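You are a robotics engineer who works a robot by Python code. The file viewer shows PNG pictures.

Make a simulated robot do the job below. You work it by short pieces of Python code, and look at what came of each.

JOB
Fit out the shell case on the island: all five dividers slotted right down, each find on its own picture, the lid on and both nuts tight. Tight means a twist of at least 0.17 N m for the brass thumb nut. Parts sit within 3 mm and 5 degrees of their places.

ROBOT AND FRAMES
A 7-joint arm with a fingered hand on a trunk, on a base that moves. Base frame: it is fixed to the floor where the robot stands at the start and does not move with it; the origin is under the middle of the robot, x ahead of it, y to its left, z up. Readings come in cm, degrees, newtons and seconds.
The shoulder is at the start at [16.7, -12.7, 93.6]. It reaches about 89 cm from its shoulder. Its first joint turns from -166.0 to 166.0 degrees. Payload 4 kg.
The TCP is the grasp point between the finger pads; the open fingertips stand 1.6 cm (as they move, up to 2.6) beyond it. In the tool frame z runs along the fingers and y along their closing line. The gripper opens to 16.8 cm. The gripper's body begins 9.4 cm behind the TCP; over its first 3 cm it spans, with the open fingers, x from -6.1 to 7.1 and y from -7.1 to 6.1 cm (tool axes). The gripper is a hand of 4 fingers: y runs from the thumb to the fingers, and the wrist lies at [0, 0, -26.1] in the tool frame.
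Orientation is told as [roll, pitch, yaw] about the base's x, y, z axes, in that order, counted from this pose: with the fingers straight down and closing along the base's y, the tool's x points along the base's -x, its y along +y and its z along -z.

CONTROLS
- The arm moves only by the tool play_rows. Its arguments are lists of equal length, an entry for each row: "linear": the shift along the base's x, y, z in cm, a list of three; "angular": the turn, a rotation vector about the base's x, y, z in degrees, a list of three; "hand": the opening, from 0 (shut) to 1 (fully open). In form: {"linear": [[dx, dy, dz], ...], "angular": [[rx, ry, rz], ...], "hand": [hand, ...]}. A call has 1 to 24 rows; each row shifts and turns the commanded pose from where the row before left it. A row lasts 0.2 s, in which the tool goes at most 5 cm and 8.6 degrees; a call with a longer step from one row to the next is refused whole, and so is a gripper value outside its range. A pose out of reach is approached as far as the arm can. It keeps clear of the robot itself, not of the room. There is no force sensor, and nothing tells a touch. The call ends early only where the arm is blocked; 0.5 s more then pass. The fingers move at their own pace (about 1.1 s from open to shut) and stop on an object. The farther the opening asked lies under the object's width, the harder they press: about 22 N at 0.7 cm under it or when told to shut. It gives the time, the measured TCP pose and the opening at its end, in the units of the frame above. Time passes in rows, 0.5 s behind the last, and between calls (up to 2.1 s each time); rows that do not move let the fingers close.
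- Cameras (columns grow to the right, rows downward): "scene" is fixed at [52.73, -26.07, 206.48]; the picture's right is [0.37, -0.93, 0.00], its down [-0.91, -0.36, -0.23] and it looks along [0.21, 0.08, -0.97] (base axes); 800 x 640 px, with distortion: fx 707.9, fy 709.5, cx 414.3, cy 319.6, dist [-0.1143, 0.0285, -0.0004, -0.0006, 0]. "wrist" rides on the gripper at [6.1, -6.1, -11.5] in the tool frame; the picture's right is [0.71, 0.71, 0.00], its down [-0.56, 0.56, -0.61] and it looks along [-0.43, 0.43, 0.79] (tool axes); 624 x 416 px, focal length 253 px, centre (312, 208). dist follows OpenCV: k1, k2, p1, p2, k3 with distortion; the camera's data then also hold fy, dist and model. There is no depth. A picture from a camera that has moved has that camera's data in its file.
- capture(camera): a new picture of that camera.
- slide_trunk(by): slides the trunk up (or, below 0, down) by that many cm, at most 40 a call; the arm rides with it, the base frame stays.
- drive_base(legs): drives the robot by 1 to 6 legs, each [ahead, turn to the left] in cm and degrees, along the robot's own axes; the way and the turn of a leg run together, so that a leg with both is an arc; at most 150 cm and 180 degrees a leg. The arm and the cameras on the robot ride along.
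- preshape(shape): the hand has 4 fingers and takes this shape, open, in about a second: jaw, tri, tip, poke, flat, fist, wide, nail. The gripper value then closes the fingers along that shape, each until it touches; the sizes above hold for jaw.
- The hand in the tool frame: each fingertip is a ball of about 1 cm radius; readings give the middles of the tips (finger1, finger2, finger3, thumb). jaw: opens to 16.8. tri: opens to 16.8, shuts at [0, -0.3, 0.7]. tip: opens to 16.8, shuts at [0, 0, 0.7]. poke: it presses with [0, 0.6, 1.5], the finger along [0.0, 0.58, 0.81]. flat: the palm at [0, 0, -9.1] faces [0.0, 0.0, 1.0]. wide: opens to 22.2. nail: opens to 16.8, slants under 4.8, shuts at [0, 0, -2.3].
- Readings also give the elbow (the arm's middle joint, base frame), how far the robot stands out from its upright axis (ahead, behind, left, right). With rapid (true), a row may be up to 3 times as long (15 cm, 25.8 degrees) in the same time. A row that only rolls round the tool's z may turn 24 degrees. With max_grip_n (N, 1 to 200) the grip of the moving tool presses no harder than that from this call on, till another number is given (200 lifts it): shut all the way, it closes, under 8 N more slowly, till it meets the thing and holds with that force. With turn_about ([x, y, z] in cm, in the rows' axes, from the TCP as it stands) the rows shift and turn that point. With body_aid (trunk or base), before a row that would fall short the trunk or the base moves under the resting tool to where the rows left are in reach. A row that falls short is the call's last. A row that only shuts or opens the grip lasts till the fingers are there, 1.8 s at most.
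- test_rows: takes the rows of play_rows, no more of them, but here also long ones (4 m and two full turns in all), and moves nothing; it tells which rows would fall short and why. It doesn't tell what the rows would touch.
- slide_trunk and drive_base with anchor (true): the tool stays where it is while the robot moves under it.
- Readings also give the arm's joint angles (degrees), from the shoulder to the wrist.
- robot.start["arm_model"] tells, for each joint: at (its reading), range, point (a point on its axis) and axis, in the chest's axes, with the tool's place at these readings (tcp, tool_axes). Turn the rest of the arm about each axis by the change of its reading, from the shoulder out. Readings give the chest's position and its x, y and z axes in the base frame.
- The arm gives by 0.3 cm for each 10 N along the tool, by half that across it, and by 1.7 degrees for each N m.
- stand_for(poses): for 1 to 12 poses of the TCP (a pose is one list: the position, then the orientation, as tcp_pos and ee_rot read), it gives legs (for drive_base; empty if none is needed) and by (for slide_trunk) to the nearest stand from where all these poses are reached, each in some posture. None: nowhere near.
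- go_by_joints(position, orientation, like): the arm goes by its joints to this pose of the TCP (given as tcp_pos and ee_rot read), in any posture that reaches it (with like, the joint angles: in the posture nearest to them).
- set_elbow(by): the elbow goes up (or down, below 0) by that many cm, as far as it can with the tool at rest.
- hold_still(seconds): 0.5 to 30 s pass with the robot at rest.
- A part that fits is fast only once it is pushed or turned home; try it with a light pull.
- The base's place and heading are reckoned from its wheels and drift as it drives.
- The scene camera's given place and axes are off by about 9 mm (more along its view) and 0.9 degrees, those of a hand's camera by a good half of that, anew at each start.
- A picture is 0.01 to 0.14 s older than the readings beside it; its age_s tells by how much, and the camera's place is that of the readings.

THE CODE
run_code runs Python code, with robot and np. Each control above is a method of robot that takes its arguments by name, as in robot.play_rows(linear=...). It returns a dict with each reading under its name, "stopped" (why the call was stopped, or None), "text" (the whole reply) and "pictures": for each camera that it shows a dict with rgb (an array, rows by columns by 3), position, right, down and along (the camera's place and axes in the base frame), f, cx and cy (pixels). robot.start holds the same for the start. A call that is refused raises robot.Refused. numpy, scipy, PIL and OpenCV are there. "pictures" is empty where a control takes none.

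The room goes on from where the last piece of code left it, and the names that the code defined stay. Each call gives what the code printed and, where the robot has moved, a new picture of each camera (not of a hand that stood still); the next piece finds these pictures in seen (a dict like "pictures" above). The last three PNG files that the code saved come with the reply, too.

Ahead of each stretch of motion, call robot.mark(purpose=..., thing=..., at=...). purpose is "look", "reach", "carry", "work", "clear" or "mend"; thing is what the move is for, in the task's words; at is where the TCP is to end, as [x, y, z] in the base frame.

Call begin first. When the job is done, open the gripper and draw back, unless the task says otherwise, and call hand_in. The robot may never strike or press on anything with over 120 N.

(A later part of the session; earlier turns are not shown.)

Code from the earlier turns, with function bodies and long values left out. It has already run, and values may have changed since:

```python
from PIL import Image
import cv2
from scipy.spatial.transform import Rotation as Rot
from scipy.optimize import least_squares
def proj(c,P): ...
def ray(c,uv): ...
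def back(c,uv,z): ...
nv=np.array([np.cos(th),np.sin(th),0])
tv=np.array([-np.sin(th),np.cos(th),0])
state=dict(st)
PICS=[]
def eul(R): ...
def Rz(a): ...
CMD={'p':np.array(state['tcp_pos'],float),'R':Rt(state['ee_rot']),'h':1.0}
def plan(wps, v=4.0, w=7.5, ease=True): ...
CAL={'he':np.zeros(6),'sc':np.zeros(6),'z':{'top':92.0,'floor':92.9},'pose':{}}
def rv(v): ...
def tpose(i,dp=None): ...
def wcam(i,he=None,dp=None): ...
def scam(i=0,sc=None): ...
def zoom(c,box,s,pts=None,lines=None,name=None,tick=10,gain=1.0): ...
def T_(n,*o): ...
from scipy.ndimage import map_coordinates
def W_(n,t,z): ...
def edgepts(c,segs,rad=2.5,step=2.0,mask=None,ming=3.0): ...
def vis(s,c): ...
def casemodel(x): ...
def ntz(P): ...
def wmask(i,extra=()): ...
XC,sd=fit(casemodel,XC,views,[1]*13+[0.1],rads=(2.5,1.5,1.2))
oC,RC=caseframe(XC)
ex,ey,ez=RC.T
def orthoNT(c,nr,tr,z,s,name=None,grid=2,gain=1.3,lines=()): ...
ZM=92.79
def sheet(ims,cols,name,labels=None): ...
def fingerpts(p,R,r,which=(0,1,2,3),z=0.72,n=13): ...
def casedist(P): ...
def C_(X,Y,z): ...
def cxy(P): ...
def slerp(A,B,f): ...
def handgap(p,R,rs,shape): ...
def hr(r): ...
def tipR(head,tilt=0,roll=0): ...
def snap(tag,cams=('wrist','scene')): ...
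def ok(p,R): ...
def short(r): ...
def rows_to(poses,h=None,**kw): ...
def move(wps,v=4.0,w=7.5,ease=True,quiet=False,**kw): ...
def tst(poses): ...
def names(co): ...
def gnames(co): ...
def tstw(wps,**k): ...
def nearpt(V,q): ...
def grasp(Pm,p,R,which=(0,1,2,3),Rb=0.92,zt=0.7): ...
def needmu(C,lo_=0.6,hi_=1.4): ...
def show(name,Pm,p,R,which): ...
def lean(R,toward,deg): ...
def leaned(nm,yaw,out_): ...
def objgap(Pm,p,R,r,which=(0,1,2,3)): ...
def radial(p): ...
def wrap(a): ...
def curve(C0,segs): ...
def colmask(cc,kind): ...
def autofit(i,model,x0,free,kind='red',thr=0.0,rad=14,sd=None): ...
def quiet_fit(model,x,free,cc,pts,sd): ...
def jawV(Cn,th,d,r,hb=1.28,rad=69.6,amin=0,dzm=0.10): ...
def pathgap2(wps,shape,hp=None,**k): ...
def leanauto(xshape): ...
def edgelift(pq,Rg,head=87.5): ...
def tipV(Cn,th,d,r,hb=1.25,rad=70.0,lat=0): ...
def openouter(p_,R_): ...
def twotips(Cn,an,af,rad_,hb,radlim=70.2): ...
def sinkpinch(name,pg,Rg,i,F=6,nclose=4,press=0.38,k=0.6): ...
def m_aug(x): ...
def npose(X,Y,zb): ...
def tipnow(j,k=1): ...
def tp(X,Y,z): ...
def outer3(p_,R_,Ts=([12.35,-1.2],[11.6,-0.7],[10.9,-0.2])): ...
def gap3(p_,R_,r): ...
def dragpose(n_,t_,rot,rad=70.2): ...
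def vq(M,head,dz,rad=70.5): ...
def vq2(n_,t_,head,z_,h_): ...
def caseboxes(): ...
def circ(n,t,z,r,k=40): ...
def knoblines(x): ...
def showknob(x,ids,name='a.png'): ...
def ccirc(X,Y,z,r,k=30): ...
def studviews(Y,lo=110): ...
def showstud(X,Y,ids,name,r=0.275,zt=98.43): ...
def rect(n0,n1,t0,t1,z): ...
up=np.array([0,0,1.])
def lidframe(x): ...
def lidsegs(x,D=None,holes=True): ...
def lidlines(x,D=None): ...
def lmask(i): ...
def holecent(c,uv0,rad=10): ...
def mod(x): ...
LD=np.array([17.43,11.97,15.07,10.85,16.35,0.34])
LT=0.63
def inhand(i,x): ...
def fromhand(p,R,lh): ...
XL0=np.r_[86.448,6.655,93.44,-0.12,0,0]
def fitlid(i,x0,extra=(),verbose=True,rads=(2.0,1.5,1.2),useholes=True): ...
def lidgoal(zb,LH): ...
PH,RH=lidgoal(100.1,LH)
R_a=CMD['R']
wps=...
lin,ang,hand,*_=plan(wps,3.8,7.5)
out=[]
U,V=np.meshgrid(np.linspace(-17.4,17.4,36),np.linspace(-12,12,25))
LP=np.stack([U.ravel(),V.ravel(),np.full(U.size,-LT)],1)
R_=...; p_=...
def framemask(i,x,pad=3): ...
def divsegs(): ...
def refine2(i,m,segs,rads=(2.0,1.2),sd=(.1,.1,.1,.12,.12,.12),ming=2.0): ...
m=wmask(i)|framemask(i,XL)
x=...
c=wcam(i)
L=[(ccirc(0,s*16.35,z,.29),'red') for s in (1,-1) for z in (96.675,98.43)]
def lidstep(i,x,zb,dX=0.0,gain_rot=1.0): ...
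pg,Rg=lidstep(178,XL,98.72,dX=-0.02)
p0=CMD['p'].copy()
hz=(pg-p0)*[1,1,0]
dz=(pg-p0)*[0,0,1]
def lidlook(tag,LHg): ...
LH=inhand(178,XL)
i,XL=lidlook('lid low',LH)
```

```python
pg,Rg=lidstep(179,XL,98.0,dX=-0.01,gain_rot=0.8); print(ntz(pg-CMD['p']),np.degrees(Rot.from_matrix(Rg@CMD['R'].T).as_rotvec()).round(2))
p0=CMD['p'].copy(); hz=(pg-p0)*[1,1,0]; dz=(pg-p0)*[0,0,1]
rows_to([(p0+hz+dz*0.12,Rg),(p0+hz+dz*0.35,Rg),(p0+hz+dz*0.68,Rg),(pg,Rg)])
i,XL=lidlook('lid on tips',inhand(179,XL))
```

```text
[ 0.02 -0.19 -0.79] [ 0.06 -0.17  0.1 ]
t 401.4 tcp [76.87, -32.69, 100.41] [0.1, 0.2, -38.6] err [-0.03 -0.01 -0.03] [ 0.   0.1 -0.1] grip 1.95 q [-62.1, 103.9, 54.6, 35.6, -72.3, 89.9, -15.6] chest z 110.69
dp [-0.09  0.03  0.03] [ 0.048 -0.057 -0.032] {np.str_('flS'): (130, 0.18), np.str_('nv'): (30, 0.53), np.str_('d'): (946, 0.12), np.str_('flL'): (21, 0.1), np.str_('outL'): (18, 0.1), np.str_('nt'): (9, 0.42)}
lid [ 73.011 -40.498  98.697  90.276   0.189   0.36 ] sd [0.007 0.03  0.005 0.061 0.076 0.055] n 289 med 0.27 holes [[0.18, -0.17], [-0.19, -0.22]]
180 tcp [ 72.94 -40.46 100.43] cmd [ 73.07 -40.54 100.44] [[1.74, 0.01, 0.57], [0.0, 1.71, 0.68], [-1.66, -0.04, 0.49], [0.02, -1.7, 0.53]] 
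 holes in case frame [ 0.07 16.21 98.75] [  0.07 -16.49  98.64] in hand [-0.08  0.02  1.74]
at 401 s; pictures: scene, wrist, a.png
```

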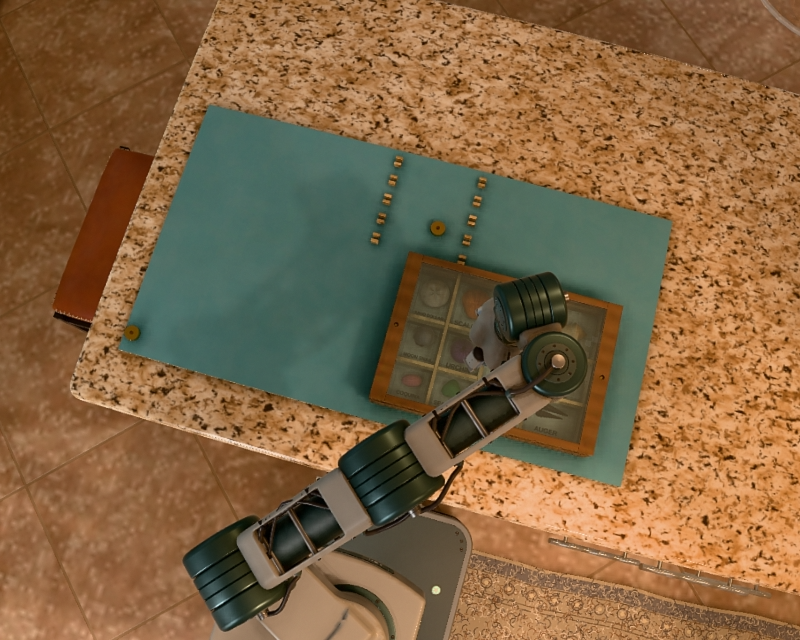

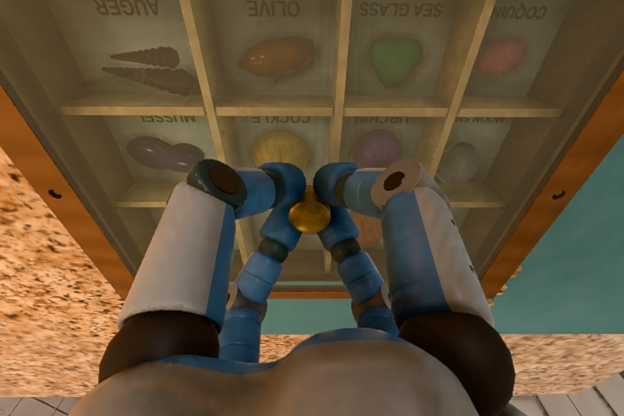

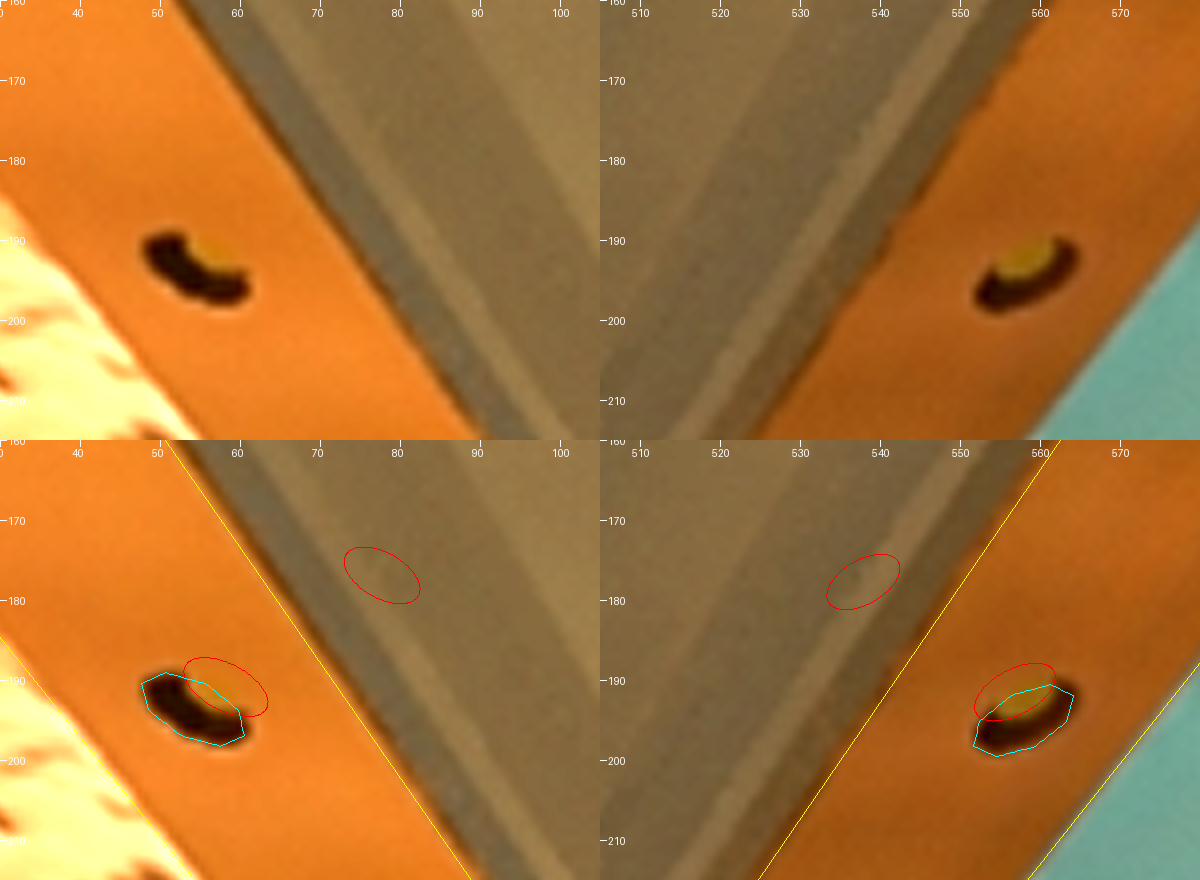

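```python
robot.mark(purpose='work',thing='lid',at=C_(0,0,99.05).round(2).tolist())
p0=CMD['p'].copy(); hz=ey*0.07-ex*0.04; Rg=CMD['R']
rows_to([(p0+hz-up*d,Rg) for d in (0.35,0.8,1.2,1.5,1.72)])
snap('lid down'); i=len(PICS)-1
x=fitlid(i,fromhand(*tpose(i),inhand(179,fitlid(179,fromhand(*tpose(179),LH),verbose=False))),useholes=False,verbose=False)
CAL['pose'][i]=refine2(i,wmask(i)|framemask(i,x),casemodel(XC)+divsegs())
x=fitlid(i,x+np.r_[ntz(CAL['pose'][i][:3]),0,0,0],useholes=False); o,R=lidframe(x); XL=x
print(i,'tcp',ntz(tpose(i)[0]),'cmd',ntz(CMD['p']),state['fingertips'],'\n holes in case frame',cxy(o+R[:,0]*16.35),cxy(o-R[:,0]*16.35),'in hand',inhand(i,x)[0].round(2))
c=wcam(i); L=[(ccirc(0,s*16.35,z,.29),'red') for s in (1,-1) for z in (97.3,98.43)]
sheet([zoom(c,bx,8,lines=l,gain=1.8,tick=10) for l in (None,L+lidlines(x)) for bx in ((20,170,95,225),(515,170,590,225))],2,'a.png')
```

```text
t 402.9 tcp [76.71, -32.7, 99.25] [0.1, 0.0, -38.6] err [-0.15 -0.08  0.53] [-0.1 -0.  -0.1] grip 2.0 q [-65.9, 107.2, 57.9, 32.1, -69.2, 89.9, -18.2] chest z 110.78
dp [-0.03  0.12  0.03] [-0.048 -0.014 -0.043] {np.str_('flS'): (132, 0.18), np.str_('d'): (1002, 0.14), np.str_('flL'): (20, 0.18), np.str_('nv'): (24, 0.58)}
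lid [ 72.889 -40.428  97.495  90.241   0.005  -0.038] sd [0.024 0.038 0.004 0.063 0.104 0.05 ] n 293 med 0.06 holes None
181 tcp [ 72.89 -40.46  99.25] cmd [ 73.03 -40.47  98.72] [[1.74, 0.01, 0.57], [0.04, 1.71, 0.53], [-1.66, -0.04, 0.49], [0.02, -1.7, 0.53]] 
 holes in case frame [-0.05 16.28 97.5 ] [ -0.06 -16.42  97.49] in hand [0.02 0.02 1.75]
at 403 s; pictures: scene, wrist, a.png
```

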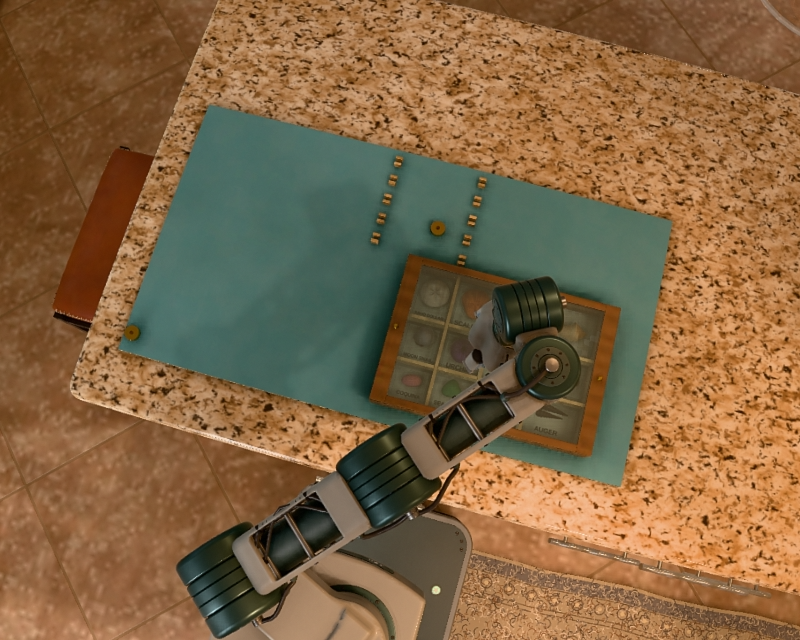

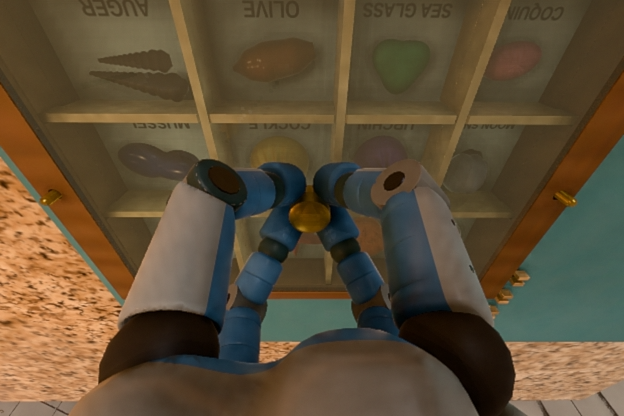

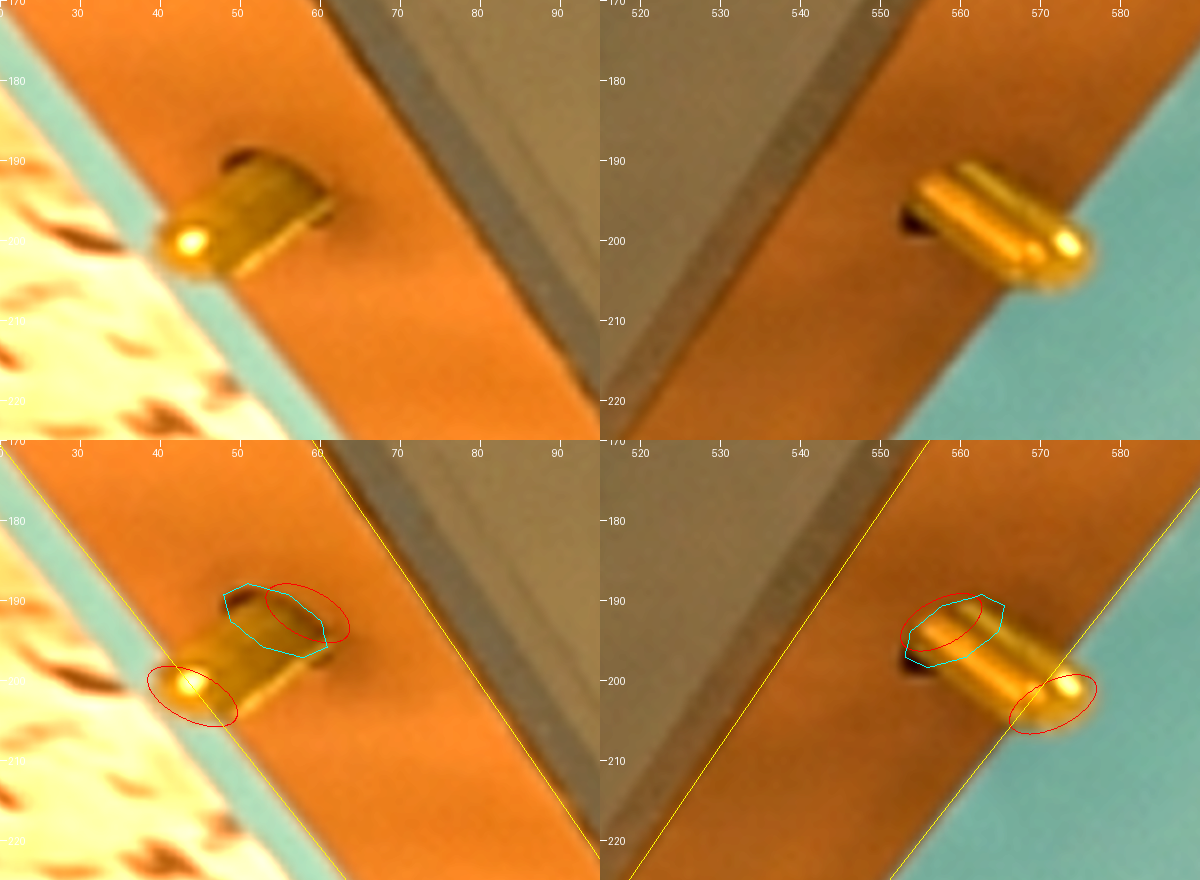

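```python
x178=fitlid(178,fromhand(*tpose(178),LH),verbose=False)
def prof(i,x,s,V,U=15.05,zs=np.arange(0.3,-1.6,-0.02)):
    c=wcam(i); o,R=lidframe(x); out=0
    for v in V:
        uv=proj(c,[o+R@np.array([s*U,v,z]) for z in zs]); out=out+np.stack([map_coordinates(c['rgb'][...,k].astype(float),[uv[:,1],uv[:,0]],order=1) for k in range(3)],1)/len(V)
    return zs,out
from PIL import ImageDraw
im=Image.new('RGB',(1000,620),'white'); d=ImageDraw.Draw(im)
for r_,(i_,x_,s) in enumerate([(178,x178,1),(178,x178,-1),(181,XL,1),(181,XL,-1),(176,fitlid(176,XL0,verbose=False),1)]):
    zs,o=prof(i_,x_,s,np.linspace(1.5,5,20))
    for k,z in enumerate(zs):
        d.rectangle([20+k*10,20+r_*120,30+k*10,110+r_*120],fill=tuple(np.clip(o[k]*1.7,0,255).astype(int)))
        if abs(z*10-round(z*10))<1e-6 and round(z*10)%2==0: d.text((20+k*10,8+r_*120),'%.1f'%z,fill='black'); d.line([25+k*10,20+r_*120,25+k*10,30+r_*120],fill='white')
im.save('a.png')
```

```text
at 403 s; pictures: a.png
```

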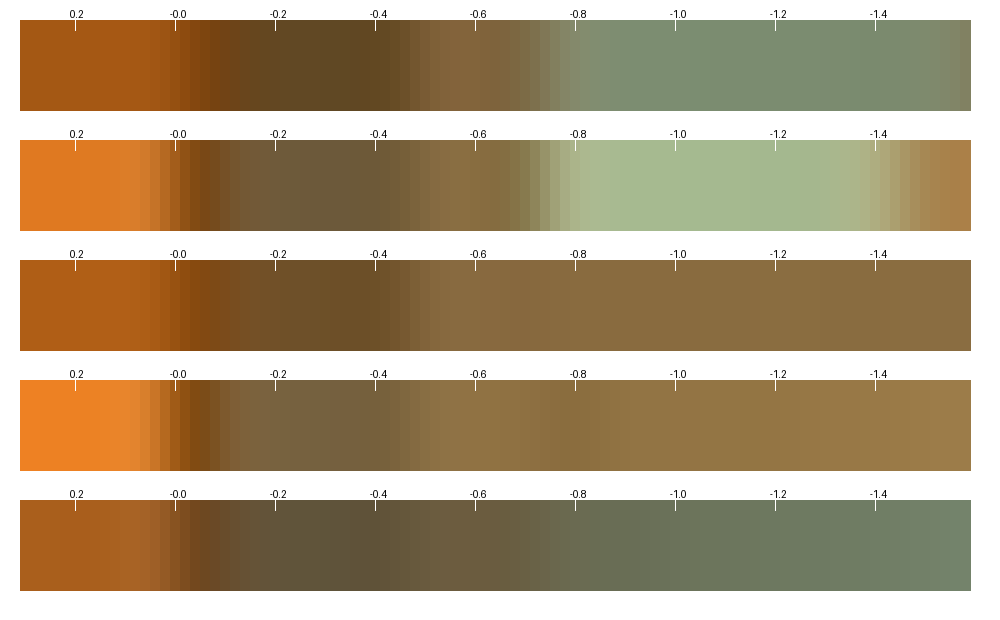

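```python
LT=0.8; ZL=97.49
def nutviews(n,t):
    S=W_(n,t,93.3); cand=[]
    for i in range(3,len(PICS)):
        if 'wrist' not in PICS[i]: continue
        c=wcam(i); q=(S-c['position'])@c['along']
        if q<3: continue
        uv=proj(c,S)[0]
        if 20<uv[0]<604 and 20<uv[1]<396:
            m=wmask(i)
            if not m[int(uv[1]),int(uv[0])]: cand.append((round(float(q),1),i))
    return [i for q,i in sorted(cand)]
def shownut(x,ids,name,lines=True,z0=ZM):
    n,t,r,h=x; ims=[]
    for i in ids:
        c=wcam(i); K=W_(n,t,z0+.5); q=(K-c['position'])@c['along']; uv=proj(c,K)[0]; s=c['f']*2.3/q
        ims.append(zoom(c,(uv[0]-s,uv[1]-s,uv[0]+s,uv[1]+s),120/s,lines=[(circ(n,t,z0,r),'red'),(circ(n,t,z0+h,r),'cyan')] if lines else None,gain=1.6,tick=1000))
    sheet(ims,6,name,labels=ids)
a=nutviews(91.65,-26.0); b=nutviews(61.3,17.75); print(a,b)
shownut((91.65,-26.05,1.15,1.1),a[:24],'a.png',False); shownut((61.3,17.75,1.15,1.1),b[:12],'b.png',False)
```

```text
[19, 20, 24, 22, 17, 21, 120, 98, 7, 119, 144, 143, 121, 6, 8, 47, 107, 106, 97, 108, 105, 127, 46, 146, 45, 147, 35, 72, 101, 5, 100, 102, 122, 123, 4, 3] [94, 86, 83, 92, 93, 95, 87, 85, 84, 82]
at 403 s; pictures: a.png, b.png
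```

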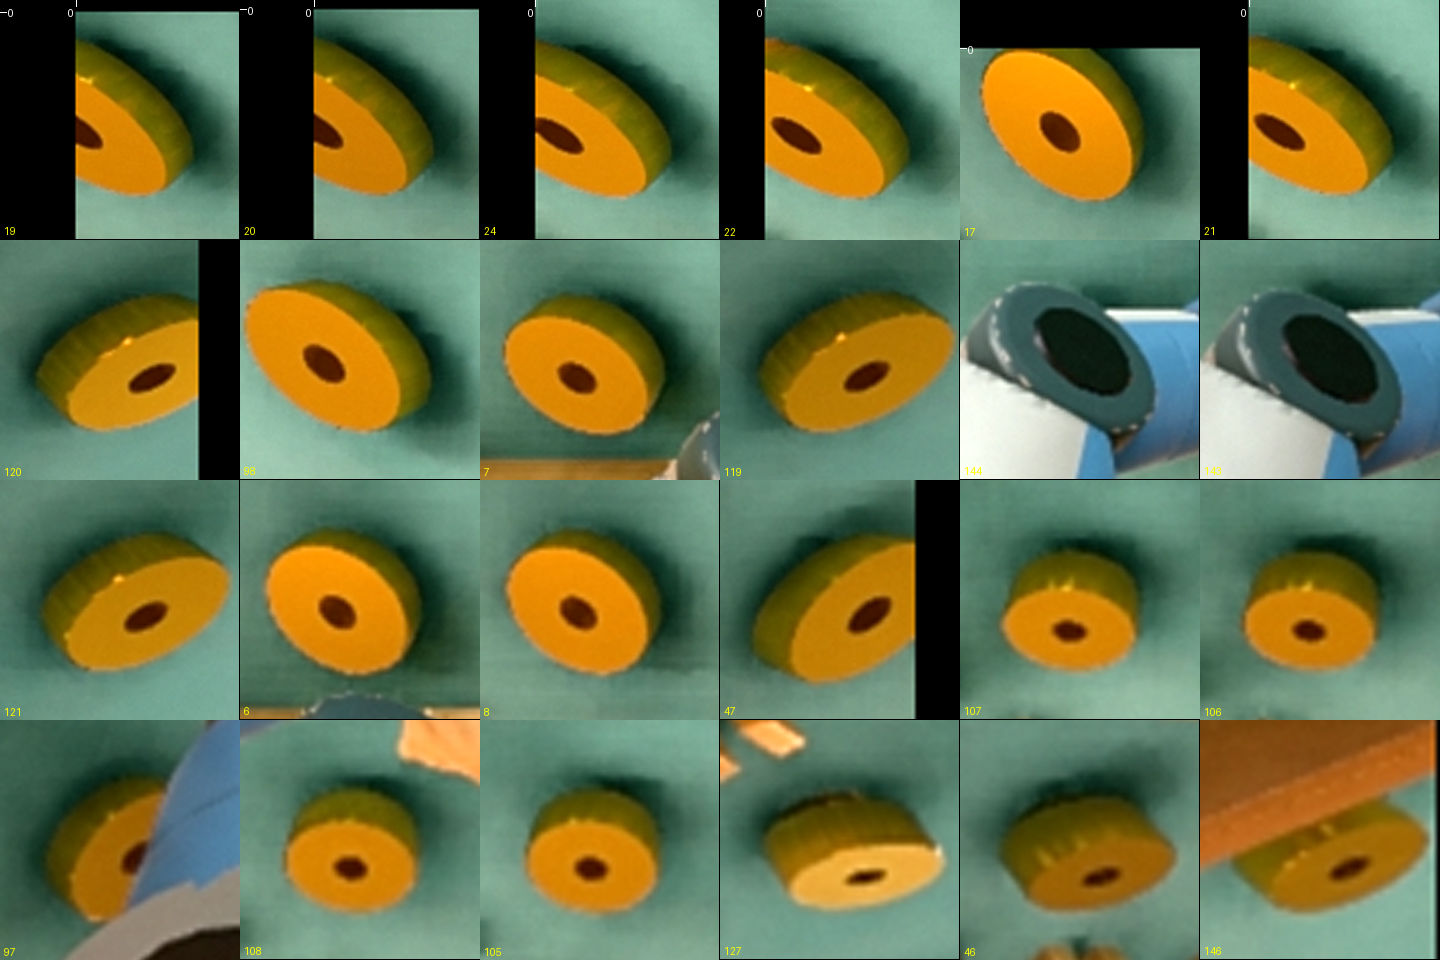

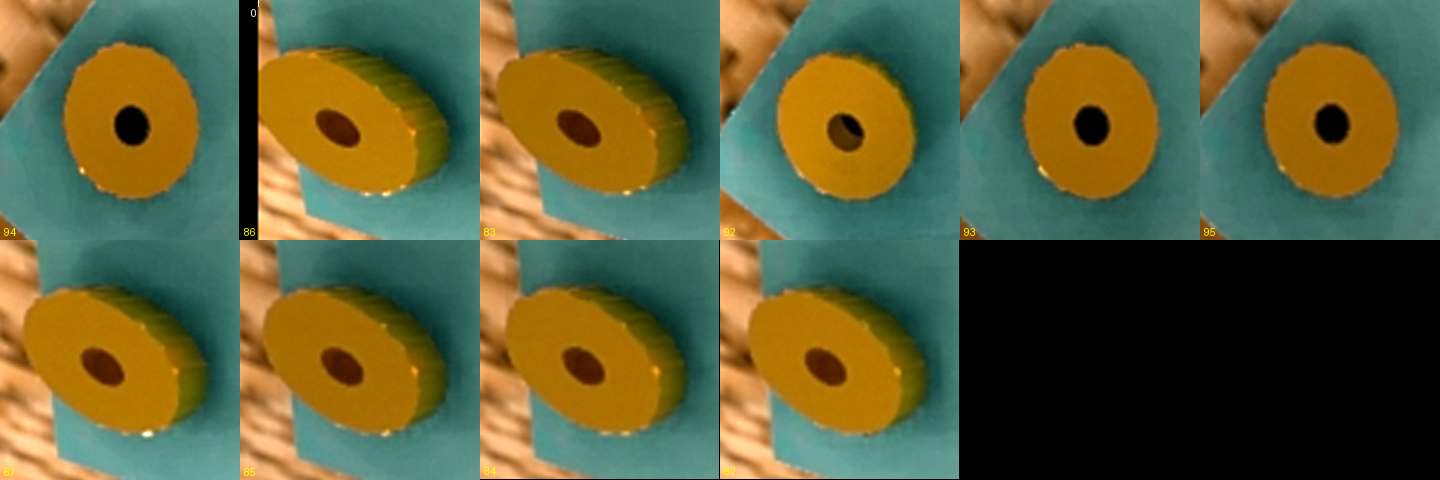

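```python
def nuthole(i,P):
    c=wcam(i); u=proj(c,P)[0]; q=(P-c['position'])@c['along']; rad=int(max(3,253*0.62/q))
    for _ in range(2): u=holecent(c,u,rad)
    return u
for nm,P0,ids in (('nut1',W_(91.65,-26.05,94.0),[98,7,119,121,6,8,107,106,108,105,127,46]),('nut2',W_(61.3,17.75,94.0),[94,86,83,93,95,87,85,84,82])):
    ob=[]
    for i in ids:
        try: ob.append((wcam(i),nuthole(i,P0)))
        except Exception as e: print(i,e)
    T_(nm,*ob)
def nutlines(x):
    n,t,zt,r,h,z0,rc=x; return [(circ(n,t,zt,r),'cyan'),(circ(n,t,zt,0.3),'cyan'),(circ(n,t,zt-h,r),'blue'),(circ(n,t,z0,rc),'red')]
def shownut2(x,ids,name):
    ims=[]
    for i in ids:
        c=wcam(i); K=W_(x[0],x[1],x[2]-.6); q=(K-c['position'])@c['along']; uv=proj(c,K)[0]; s=c['f']*2.2/q
        ims.append(zoom(c,(uv[0]-s,uv[1]-s,uv[0]+s,uv[1]+s),200/s,lines=nutlines(x),gain=1.8,tick=1000))
    sheet(ims,3,name,labels=ids)
```

```text
nut1 [ 91.58 -26.14  94.03] [[0.2, 0.2], [-0.1, -0.4], [-0.3, 0.2], [-0.3, 0.3], [0.6, 0.3], [0.5, 0.2], [-0.1, 0.2], [-0.0, 0.3], [-0.3, 0.1], [-0.3, -0.0], [0.3, -0.4], [0.2, 0.1]]
nut2 [61.4  17.57 94.01] [[0.1, -0.8], [0.5, 0.1], [0.4, 0.2], [0.1, -0.8], [-0.1, 0.0], [0.1, 0.2], [0.1, 0.2], [0.2, 0.4], [-0.2, 0.1]]
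at 403 s; pictures: none, as the robot has not moved
```

```python
shownut2([91.58,-26.14,94.03,1.2,0.9,92.79,0.8],[98,119,127,46,107,7],'a.png')
shownut2([61.4,17.57,94.01,1.2,0.9,92.79,0.8],[94,83,84],'b.png')
```

```text
at 403 s; pictures: a.png, b.png
```

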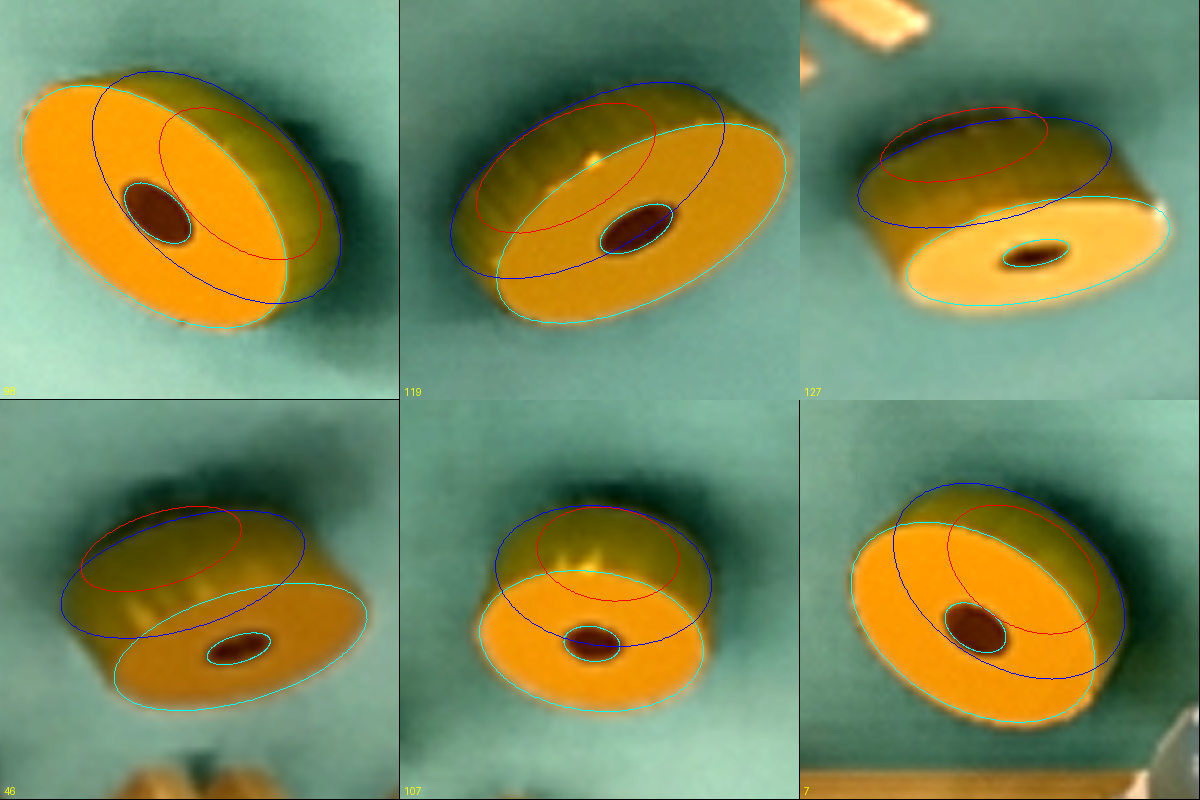

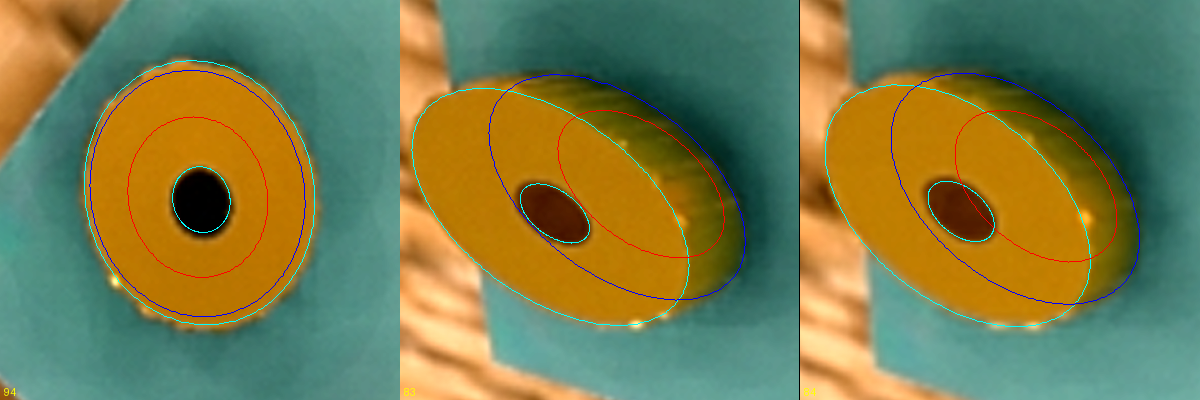

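```python
NR=1.2; NH=1.25
_cb_old=caseboxes
def caseboxes():
    return np.array([[-11.97,11.97,-17.5,17.43,ZL],[-1.25,1.25,-1.3,1.25,99.9],[-.3,.3,16.05,16.65,98.45],[-.3,.3,-16.65,-16.05,98.45],[-14.6,31,-24.3,59,ZM],
                     [13.2,30,8.3,9.7,93.65],[13.2,30,23.1,24.5,93.65]]+NUTB)
NUTB=[]
N1=W_(91.58,-26.14,0); N2=W_(61.4,17.57,0); SL=C_(0,16.33,0); SR=C_(0,-16.35,0)
for hd_ in (135,200,225,240,255):
    print(hd_,round(handgap(N1+up*94.7,tipR(hd_),[2.1,3.2],'jaw'),2),tst([(W_(85,-30,103),slerp(CMD['R'],tipR(hd_),.7)),(N1+up*94.7,tipR(hd_))])[:40])
def turnrange(P,start=135):
    out=[]
    for sgn in (1,-1):
        hs=np.arange(start+sgn*20,start+sgn*300,sgn*20); last=None
        for k in range(len(hs)):
            if not tst([(P,tipR(start))]+[(P,tipR(h_)) for h_ in hs[:k+1]]).startswith('every'): break
            last=hs[k]
        for d_ in (15,10,5):
            if tst([(P,tipR(start))]+[(P,tipR(h_)) for h_ in hs[:k]]+[(P,tipR(last+sgn*d_))]).startswith('every'): last+=sgn*d_; break
        out.append(int(last))
    return out
print(turnrange(SL+up*100),turnrange(SR+up*100),turnrange(N2+up*96,120))
print(state["joints allow a turn about the tool's z of"],state['joint angles'],[ (j['range']) for j in robot.start['arm_model']['joints']] if 'joints' in robot.start['arm_model'] else robot.start['arm_model'])
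```

```text
135 0.04 every row is in reach
200 0.04 every row is in reach
225 0.04 every row is in reach
240 0.04 every row is in reach
255 0.04 every row is in reach
[325, -160] [290, -160] [405, -120]
[250.0, -160.0] [-65.9, 107.2, 57.9, 32.1, -69.2, 89.9, -18.2] {'at': [49.95, -36.35, -8.81, 81.05, -0.02, 107.75, -103.58], 'range': [[-164.0, 164.0], [-135.0, 135.0], [-84.0, 118.0], [2.0, 147.0], [-84.0, 84.0], [-115.0, 115.0], [-172.0, 172.0]], 'point': [[6.0, 0.0, -15.97], [16.68, -12.7, -7.97], [16.68, -12.7, 0.01], [16.23, -12.59, 26.48], [34.74, -17.07, 36.35], [41.68, -18.75, 38.63], [41.68, -18.75, 31.63]], 'axis': [[0.0, 0.0, -1.0], [0.0, 0.0, -1.0], [0.2351, 0.972, 0.0], [0.2351, 0.972, 0.0], [0.2964, -0.0717, -0.9524], [0.2348, 0.972, -0.0001], [0.0001, -0.0002, -1.0]], 'slides': [False, False, False, False, False, False, False], 'tcp': [41.68, -18.75, 12.56], 'tool_axes': [[-1.0, 0.0, -0.0001], [0.0, 1.0, -0.0002], [0.0001, -0.0002, -1.0]]}
at 403 s; pictures: scene, wrist
```

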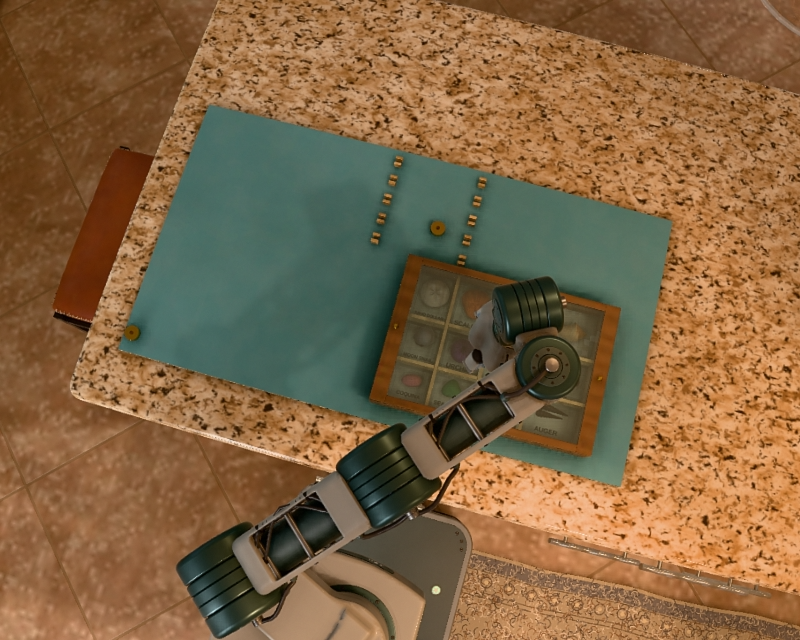

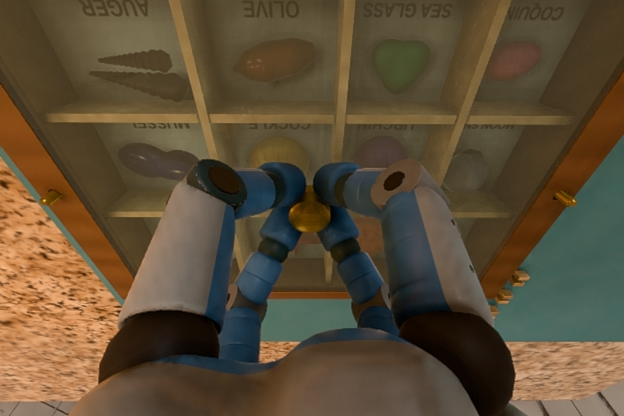

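```python
def gap_nomat(p,R,rs):
    B=np.delete(caseboxes(),4,0); g=[]
    for r_ in rs:
        Q=(fingerpts(p,R,r_,n=25)-oC)@RC
        dx=np.maximum(np.maximum(B[:,0]-Q[:,0:1],Q[:,0:1]-B[:,1]),0); dy=np.maximum(np.maximum(B[:,2]-Q[:,1:2],Q[:,1:2]-B[:,3]),0); dz=np.maximum(Q[:,2:3]-B[:,4],0)
        g.append(np.sqrt(dx*dx+dy*dy+dz*dz).min()-1.15)
    return round(float(min(g)),2)
print([(h_,gap_nomat(N1+up*94.5,tipR(h_),[2.0,3.1])) for h_ in (135,180,200,215,225,240,255,270)])
RN=tipR(225); h3=hr(3.0)
p0=CMD['p'].copy(); R_a=CMD['R']
wps=[(p0+up*0.5,R_a,h3,0.5),(p0+up*0.7,R_a,h3,0.2),(p0+up*3.9,slerp(R_a,RN,.06),h3,2.0),(W_(78,-36.5,103.6),slerp(R_a,RN,.3),h3),(W_(89.5,-27.6,102.0),slerp(R_a,RN,.82),h3),(N1+up*97.2,RN,h3,2.5)]
lin,ang,hand,*_=plan(wps,4,7.8); print(np.round(lin,2)[:6],np.round(hand,2)[:6]); print(pathgap2(wps,'jaw',w=7.8),tstw(wps,w=7.8))
```

```text
[(135, 0.96), (180, 0.07), (200, 0.25), (215, 0.61), (225, 0.96), (240, 0.48), (255, 0.18), (270, 0.07)]
[[0.   0.   0.24]
 [0.   0.   0.35]
 [0.   0.   0.94]
 [0.   0.   1.93]
 [1.23 1.21 0.7 ]
 [1.59 1.57 0.34]] [0.12 0.25 0.25 0.25 0.25 0.25]
[-1.1, -1.1, -0.1, 0.1, 0.9, 1.3, 2.1, 3.7, 3.7, 3.5, 3.2, 3.0, 2.9, 2.4, 2.4, 2.5] (16, 'every row is in reach')
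at 403 s; pictures: scene, wrist
```

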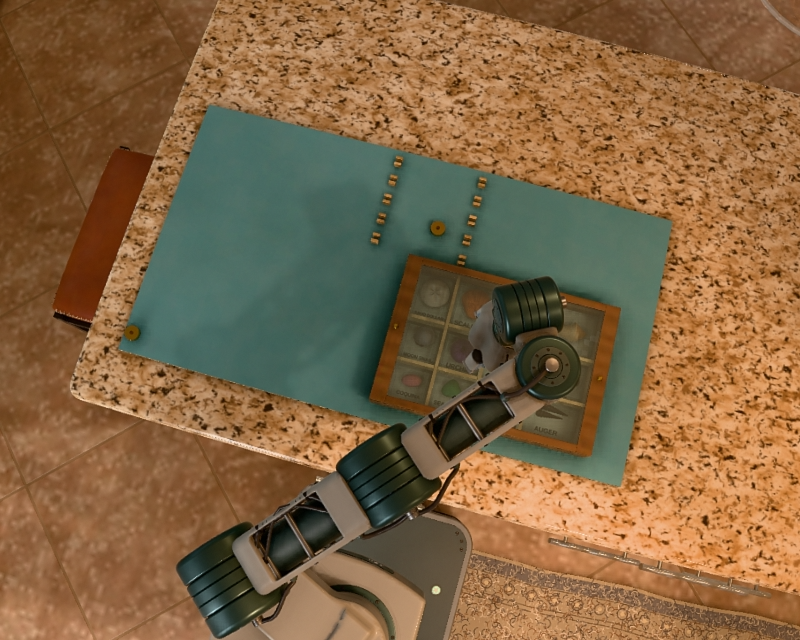

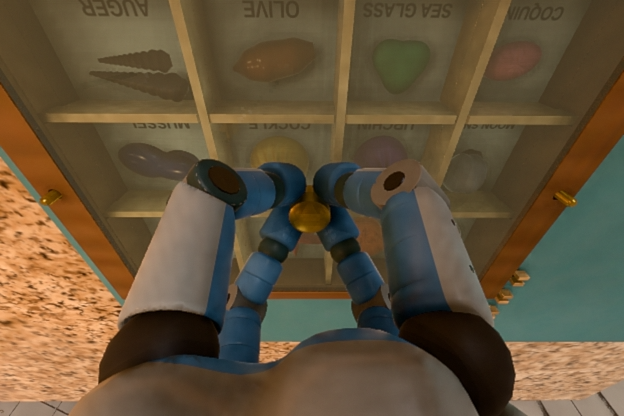

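```python
robot.mark(purpose='clear',thing='lid',at=(p0+up*3.9).round(2).tolist())
CMD['h']=h3
wps=[(p0+up*0.5,R_a,h3,0.5),(p0+up*0.75,R_a,h3,0.2),(p0+up*3.9,slerp(R_a,RN,.06),h3,2.0),(W_(78,-36.5,103.6),slerp(R_a,RN,.3),h3),(W_(89.5,-27.6,102.0),slerp(R_a,RN,.82),h3),(N1+up*97.2,RN,h3,2.5)]
robot.mark(purpose='reach',thing='nut',at=(N1+up*94.7).round(2).tolist())
move(wps,w=7.8)
def lidcase_segs():
    x=XLS; return [s for s in lidsegs(x,holes=False) if s[2][0]=='o']
XLS=XL.copy()
snap('nut1 pre'); i=len(PICS)-1; print(i,ntz(tpose(i)[0]),state['fingertips'])
c=wcam(i); u=nuthole(i,N1+up*94.03); print(u,ntz(back(c,u,94.03)))
zoom(c,(240,110,385,250),6,lines=nutlines([91.58,-26.14,94.03,1.2,.9,92.79,.8]),name='a.png',gain=1.3);
orthoNT(scam(i),(58,88),(-61,-20),ZL,28,'b.png',grid=100,gain=1.4,lines=lidlines(XLS));
```

```text
t 406.7 tcp [93.42, -16.42, 97.22] [0.2, 0.0, 51.1] err [-0.39  0.    0.02] [0.1 0.2 0.1] grip 4.15 q [-15.8, 25.0, 62.4, 27.9, -64.2, 90.0, -80.7] chest z 110.77
182 [ 91.21 -26.14  97.18] [[2.97, 0.03, 0.71], [0.07, 3.01, 0.67], [-3.13, 0.0, 0.79], [-0.03, -3.04, 0.66]]
[305.6675841  181.39755352] [ 91.41 -26.17  94.03]
at 407 s; pictures: scene, wrist, a.png, b.png
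```

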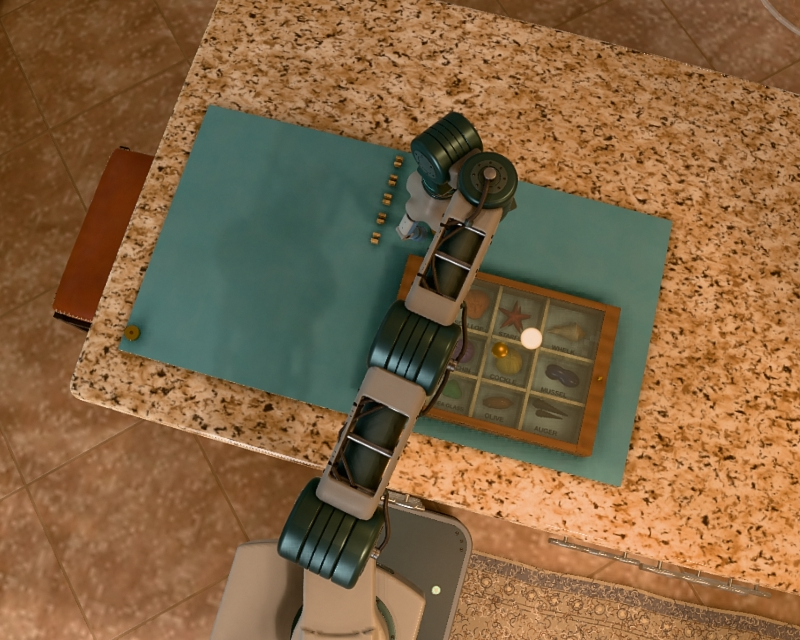

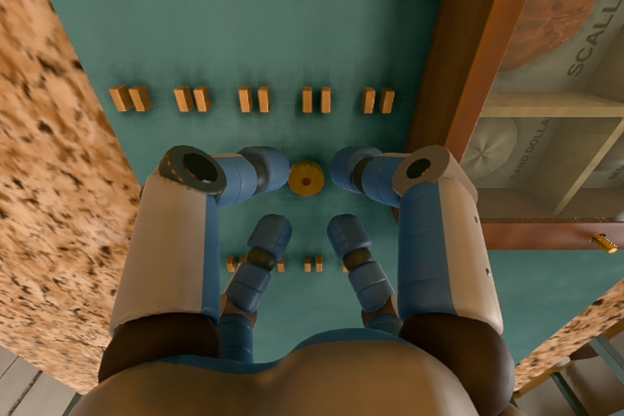

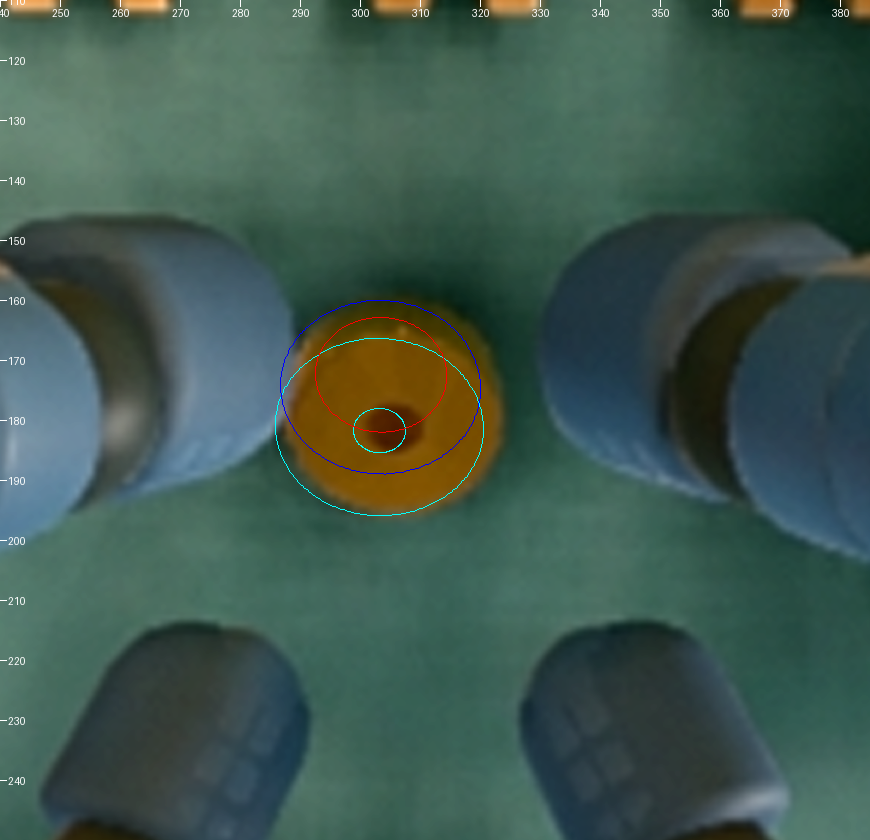

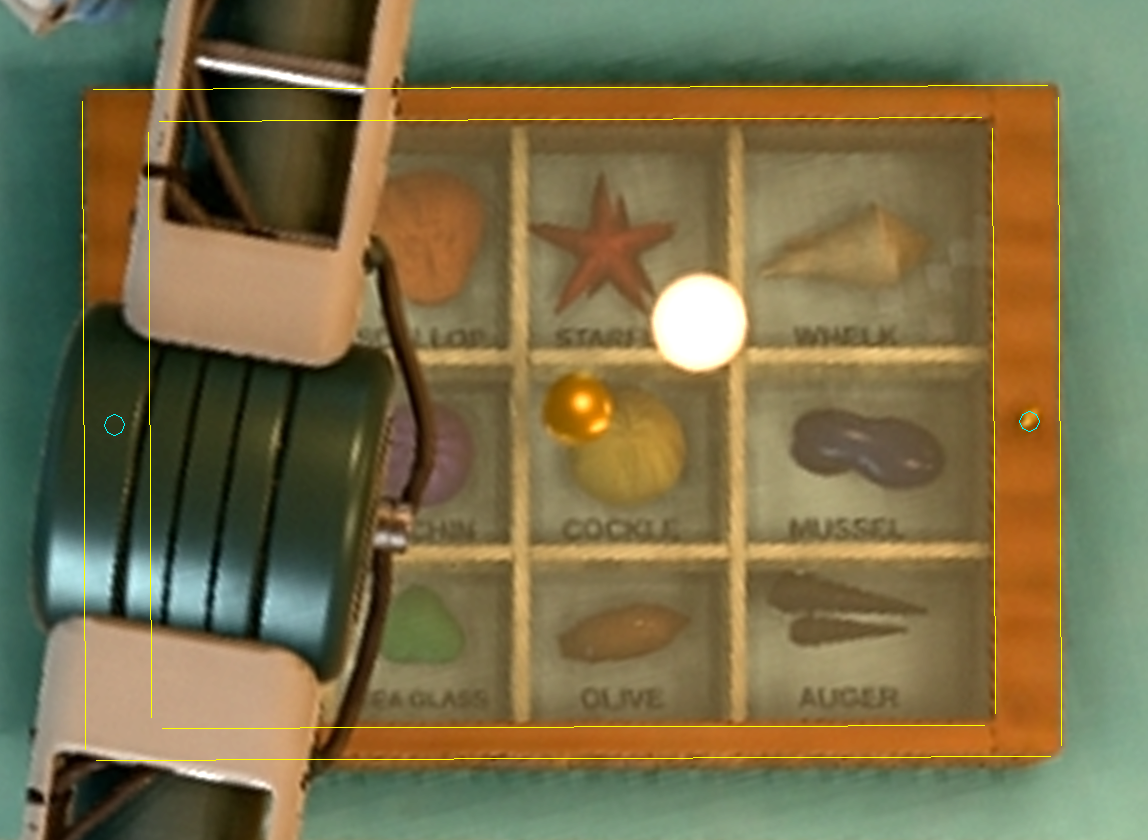

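```python
i=182; p_,R_=tpose(i); NP=back(wcam(i),u,94.03)
G=CMD['p']+(np.r_[NP[:2],ZM+1.97]-p_); print(ntz(G))
robot.mark(purpose='reach',thing='nut',at=np.r_[NP[:2],ZM+1.9].round(2).tolist())
p0=CMD['p'].copy(); hz=(G-p0)*[1,1,0]; dz=(G-p0)*[0,0,1]; h27=hr(2.75)
rows_to([(p0+hz*.7+dz*.25,RN,h3),(p0+hz+dz*.6,RN,h27),(p0+hz+dz*.88,RN,h27),(G,RN,h27),(G,RN,0.0),(G-up*.15,RN,0.0),(G-up*.3,RN,0.0)],max_grip_n=10)
snap('nut1 grip'); i=len(PICS)-1; print(i,ntz(tpose(i)[0]),ntz(CMD['p']),state['fingertips'])
c=wcam(i); u=nuthole(i,np.r_[tpose(i)[0][:2],94.03]); NP=back(c,u,94.03); print(u,ntz(NP))
zoom(c,(250,140,370,260),7,lines=nutlines([NP@nv,NP@tv,94.03,1.2,.9,92.79,.8]),name='a.png',gain=1.5);
```

```text
[ 91.79 -26.17  94.78]
t 409.3 tcp [93.79, -16.32, 94.67] [0.1, 0.0, 51.1] err [-0.23  0.11  0.19] [0.1 0.1 0.1] grip 2.13 q [-17.4, 27.2, 68.3, 21.8, -67.2, 90.0, -78.3] chest z 110.78
183 [ 91.63 -26.05  94.68] [ 91.79 -26.17  94.48] [[1.88, 0.05, 0.73], [-0.02, 1.86, 0.61], [-1.85, 0.07, 0.68], [0.0, -1.92, 0.64]]
[297.35876055 217.73299805] [ 92.36 -24.92  94.03]
at 409 s; pictures: scene, wrist, a.png
```

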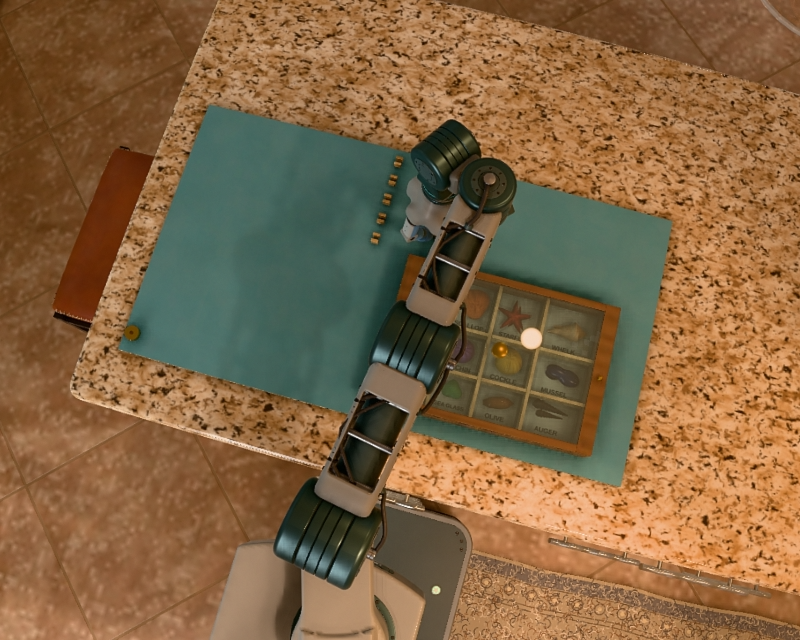

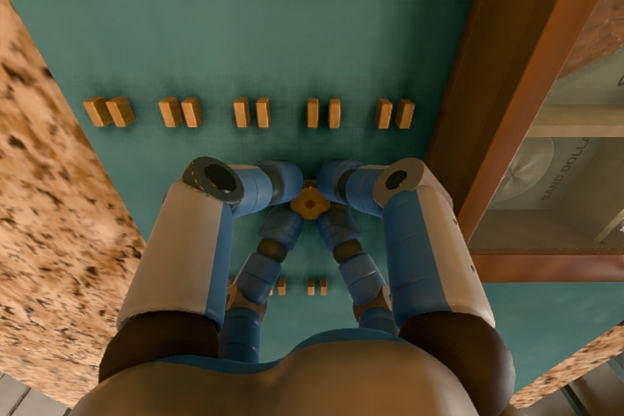

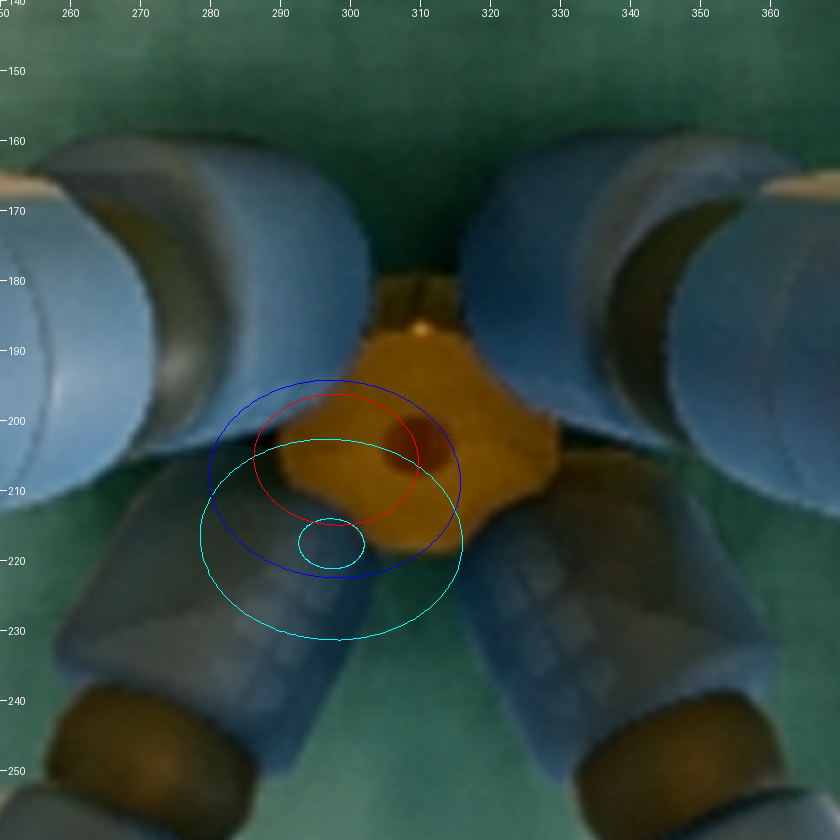

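```python
def nutpix(i,u0=(309.7,203.6),rad=7):
    c=wcam(i); u=np.array(u0)
    for _ in range(2): u=holecent(c,u,rad)
    return u
def nutinhand(i,u):
    c=wcam(i); p_,R_=tpose(i); o=R_.T@(c['position']-p_); v=R_.T@ray(c,u)
    s=-(o[:2]@v[:2])/(v[:2]@v[:2]); return (o+v*s).round(3)
u=nutpix(183); print(u,nutinhand(183,u),ntz(back(wcam(183),u,94.03)))
robot.mark(purpose='carry',thing='nut',at=(SL+up*100.2).round(2).tolist())
p0=CMD['p'].copy()
rows_to([(p0+up*z,RN) for z in (0.3,0.8,1.6,2.4,3.0)])
snap('nut1 lifted'); i=len(PICS)-1; print(i,ntz(tpose(i)[0]),ntz(CMD['p']),state['fingertips'])
u=nutpix(i); print(u,nutinhand(i,u))
sheet([zoom(wcam(k),(270,160,350,240),8,gain=1.7) for k in (183,i)],2,'a.png')
```

```text
[309.73338284 203.6015596 ] [0.045 0.045 0.649] [ 91.57 -26.05  94.03]
t 410.6 tcp [93.92, -16.51, 97.61] [0.2, 0.2, 51.1] err [-0.1  -0.08  0.13] [-0.   0.3  0.1] grip 2.11 q [-14.1, 22.6, 61.7, 28.6, -61.9, 90.0, -82.3] chest z 110.77
184 [ 91.67 -26.22  97.56] [ 91.79 -26.17  97.48] [[1.88, 0.05, 0.73], [0.03, 1.88, 0.65], [-1.89, -0.06, 0.74], [0.0, -1.92, 0.64]]
[309.32489422 202.83140676] [0.027 0.027 0.728]
at 411 s; pictures: scene, wrist, a.png
```

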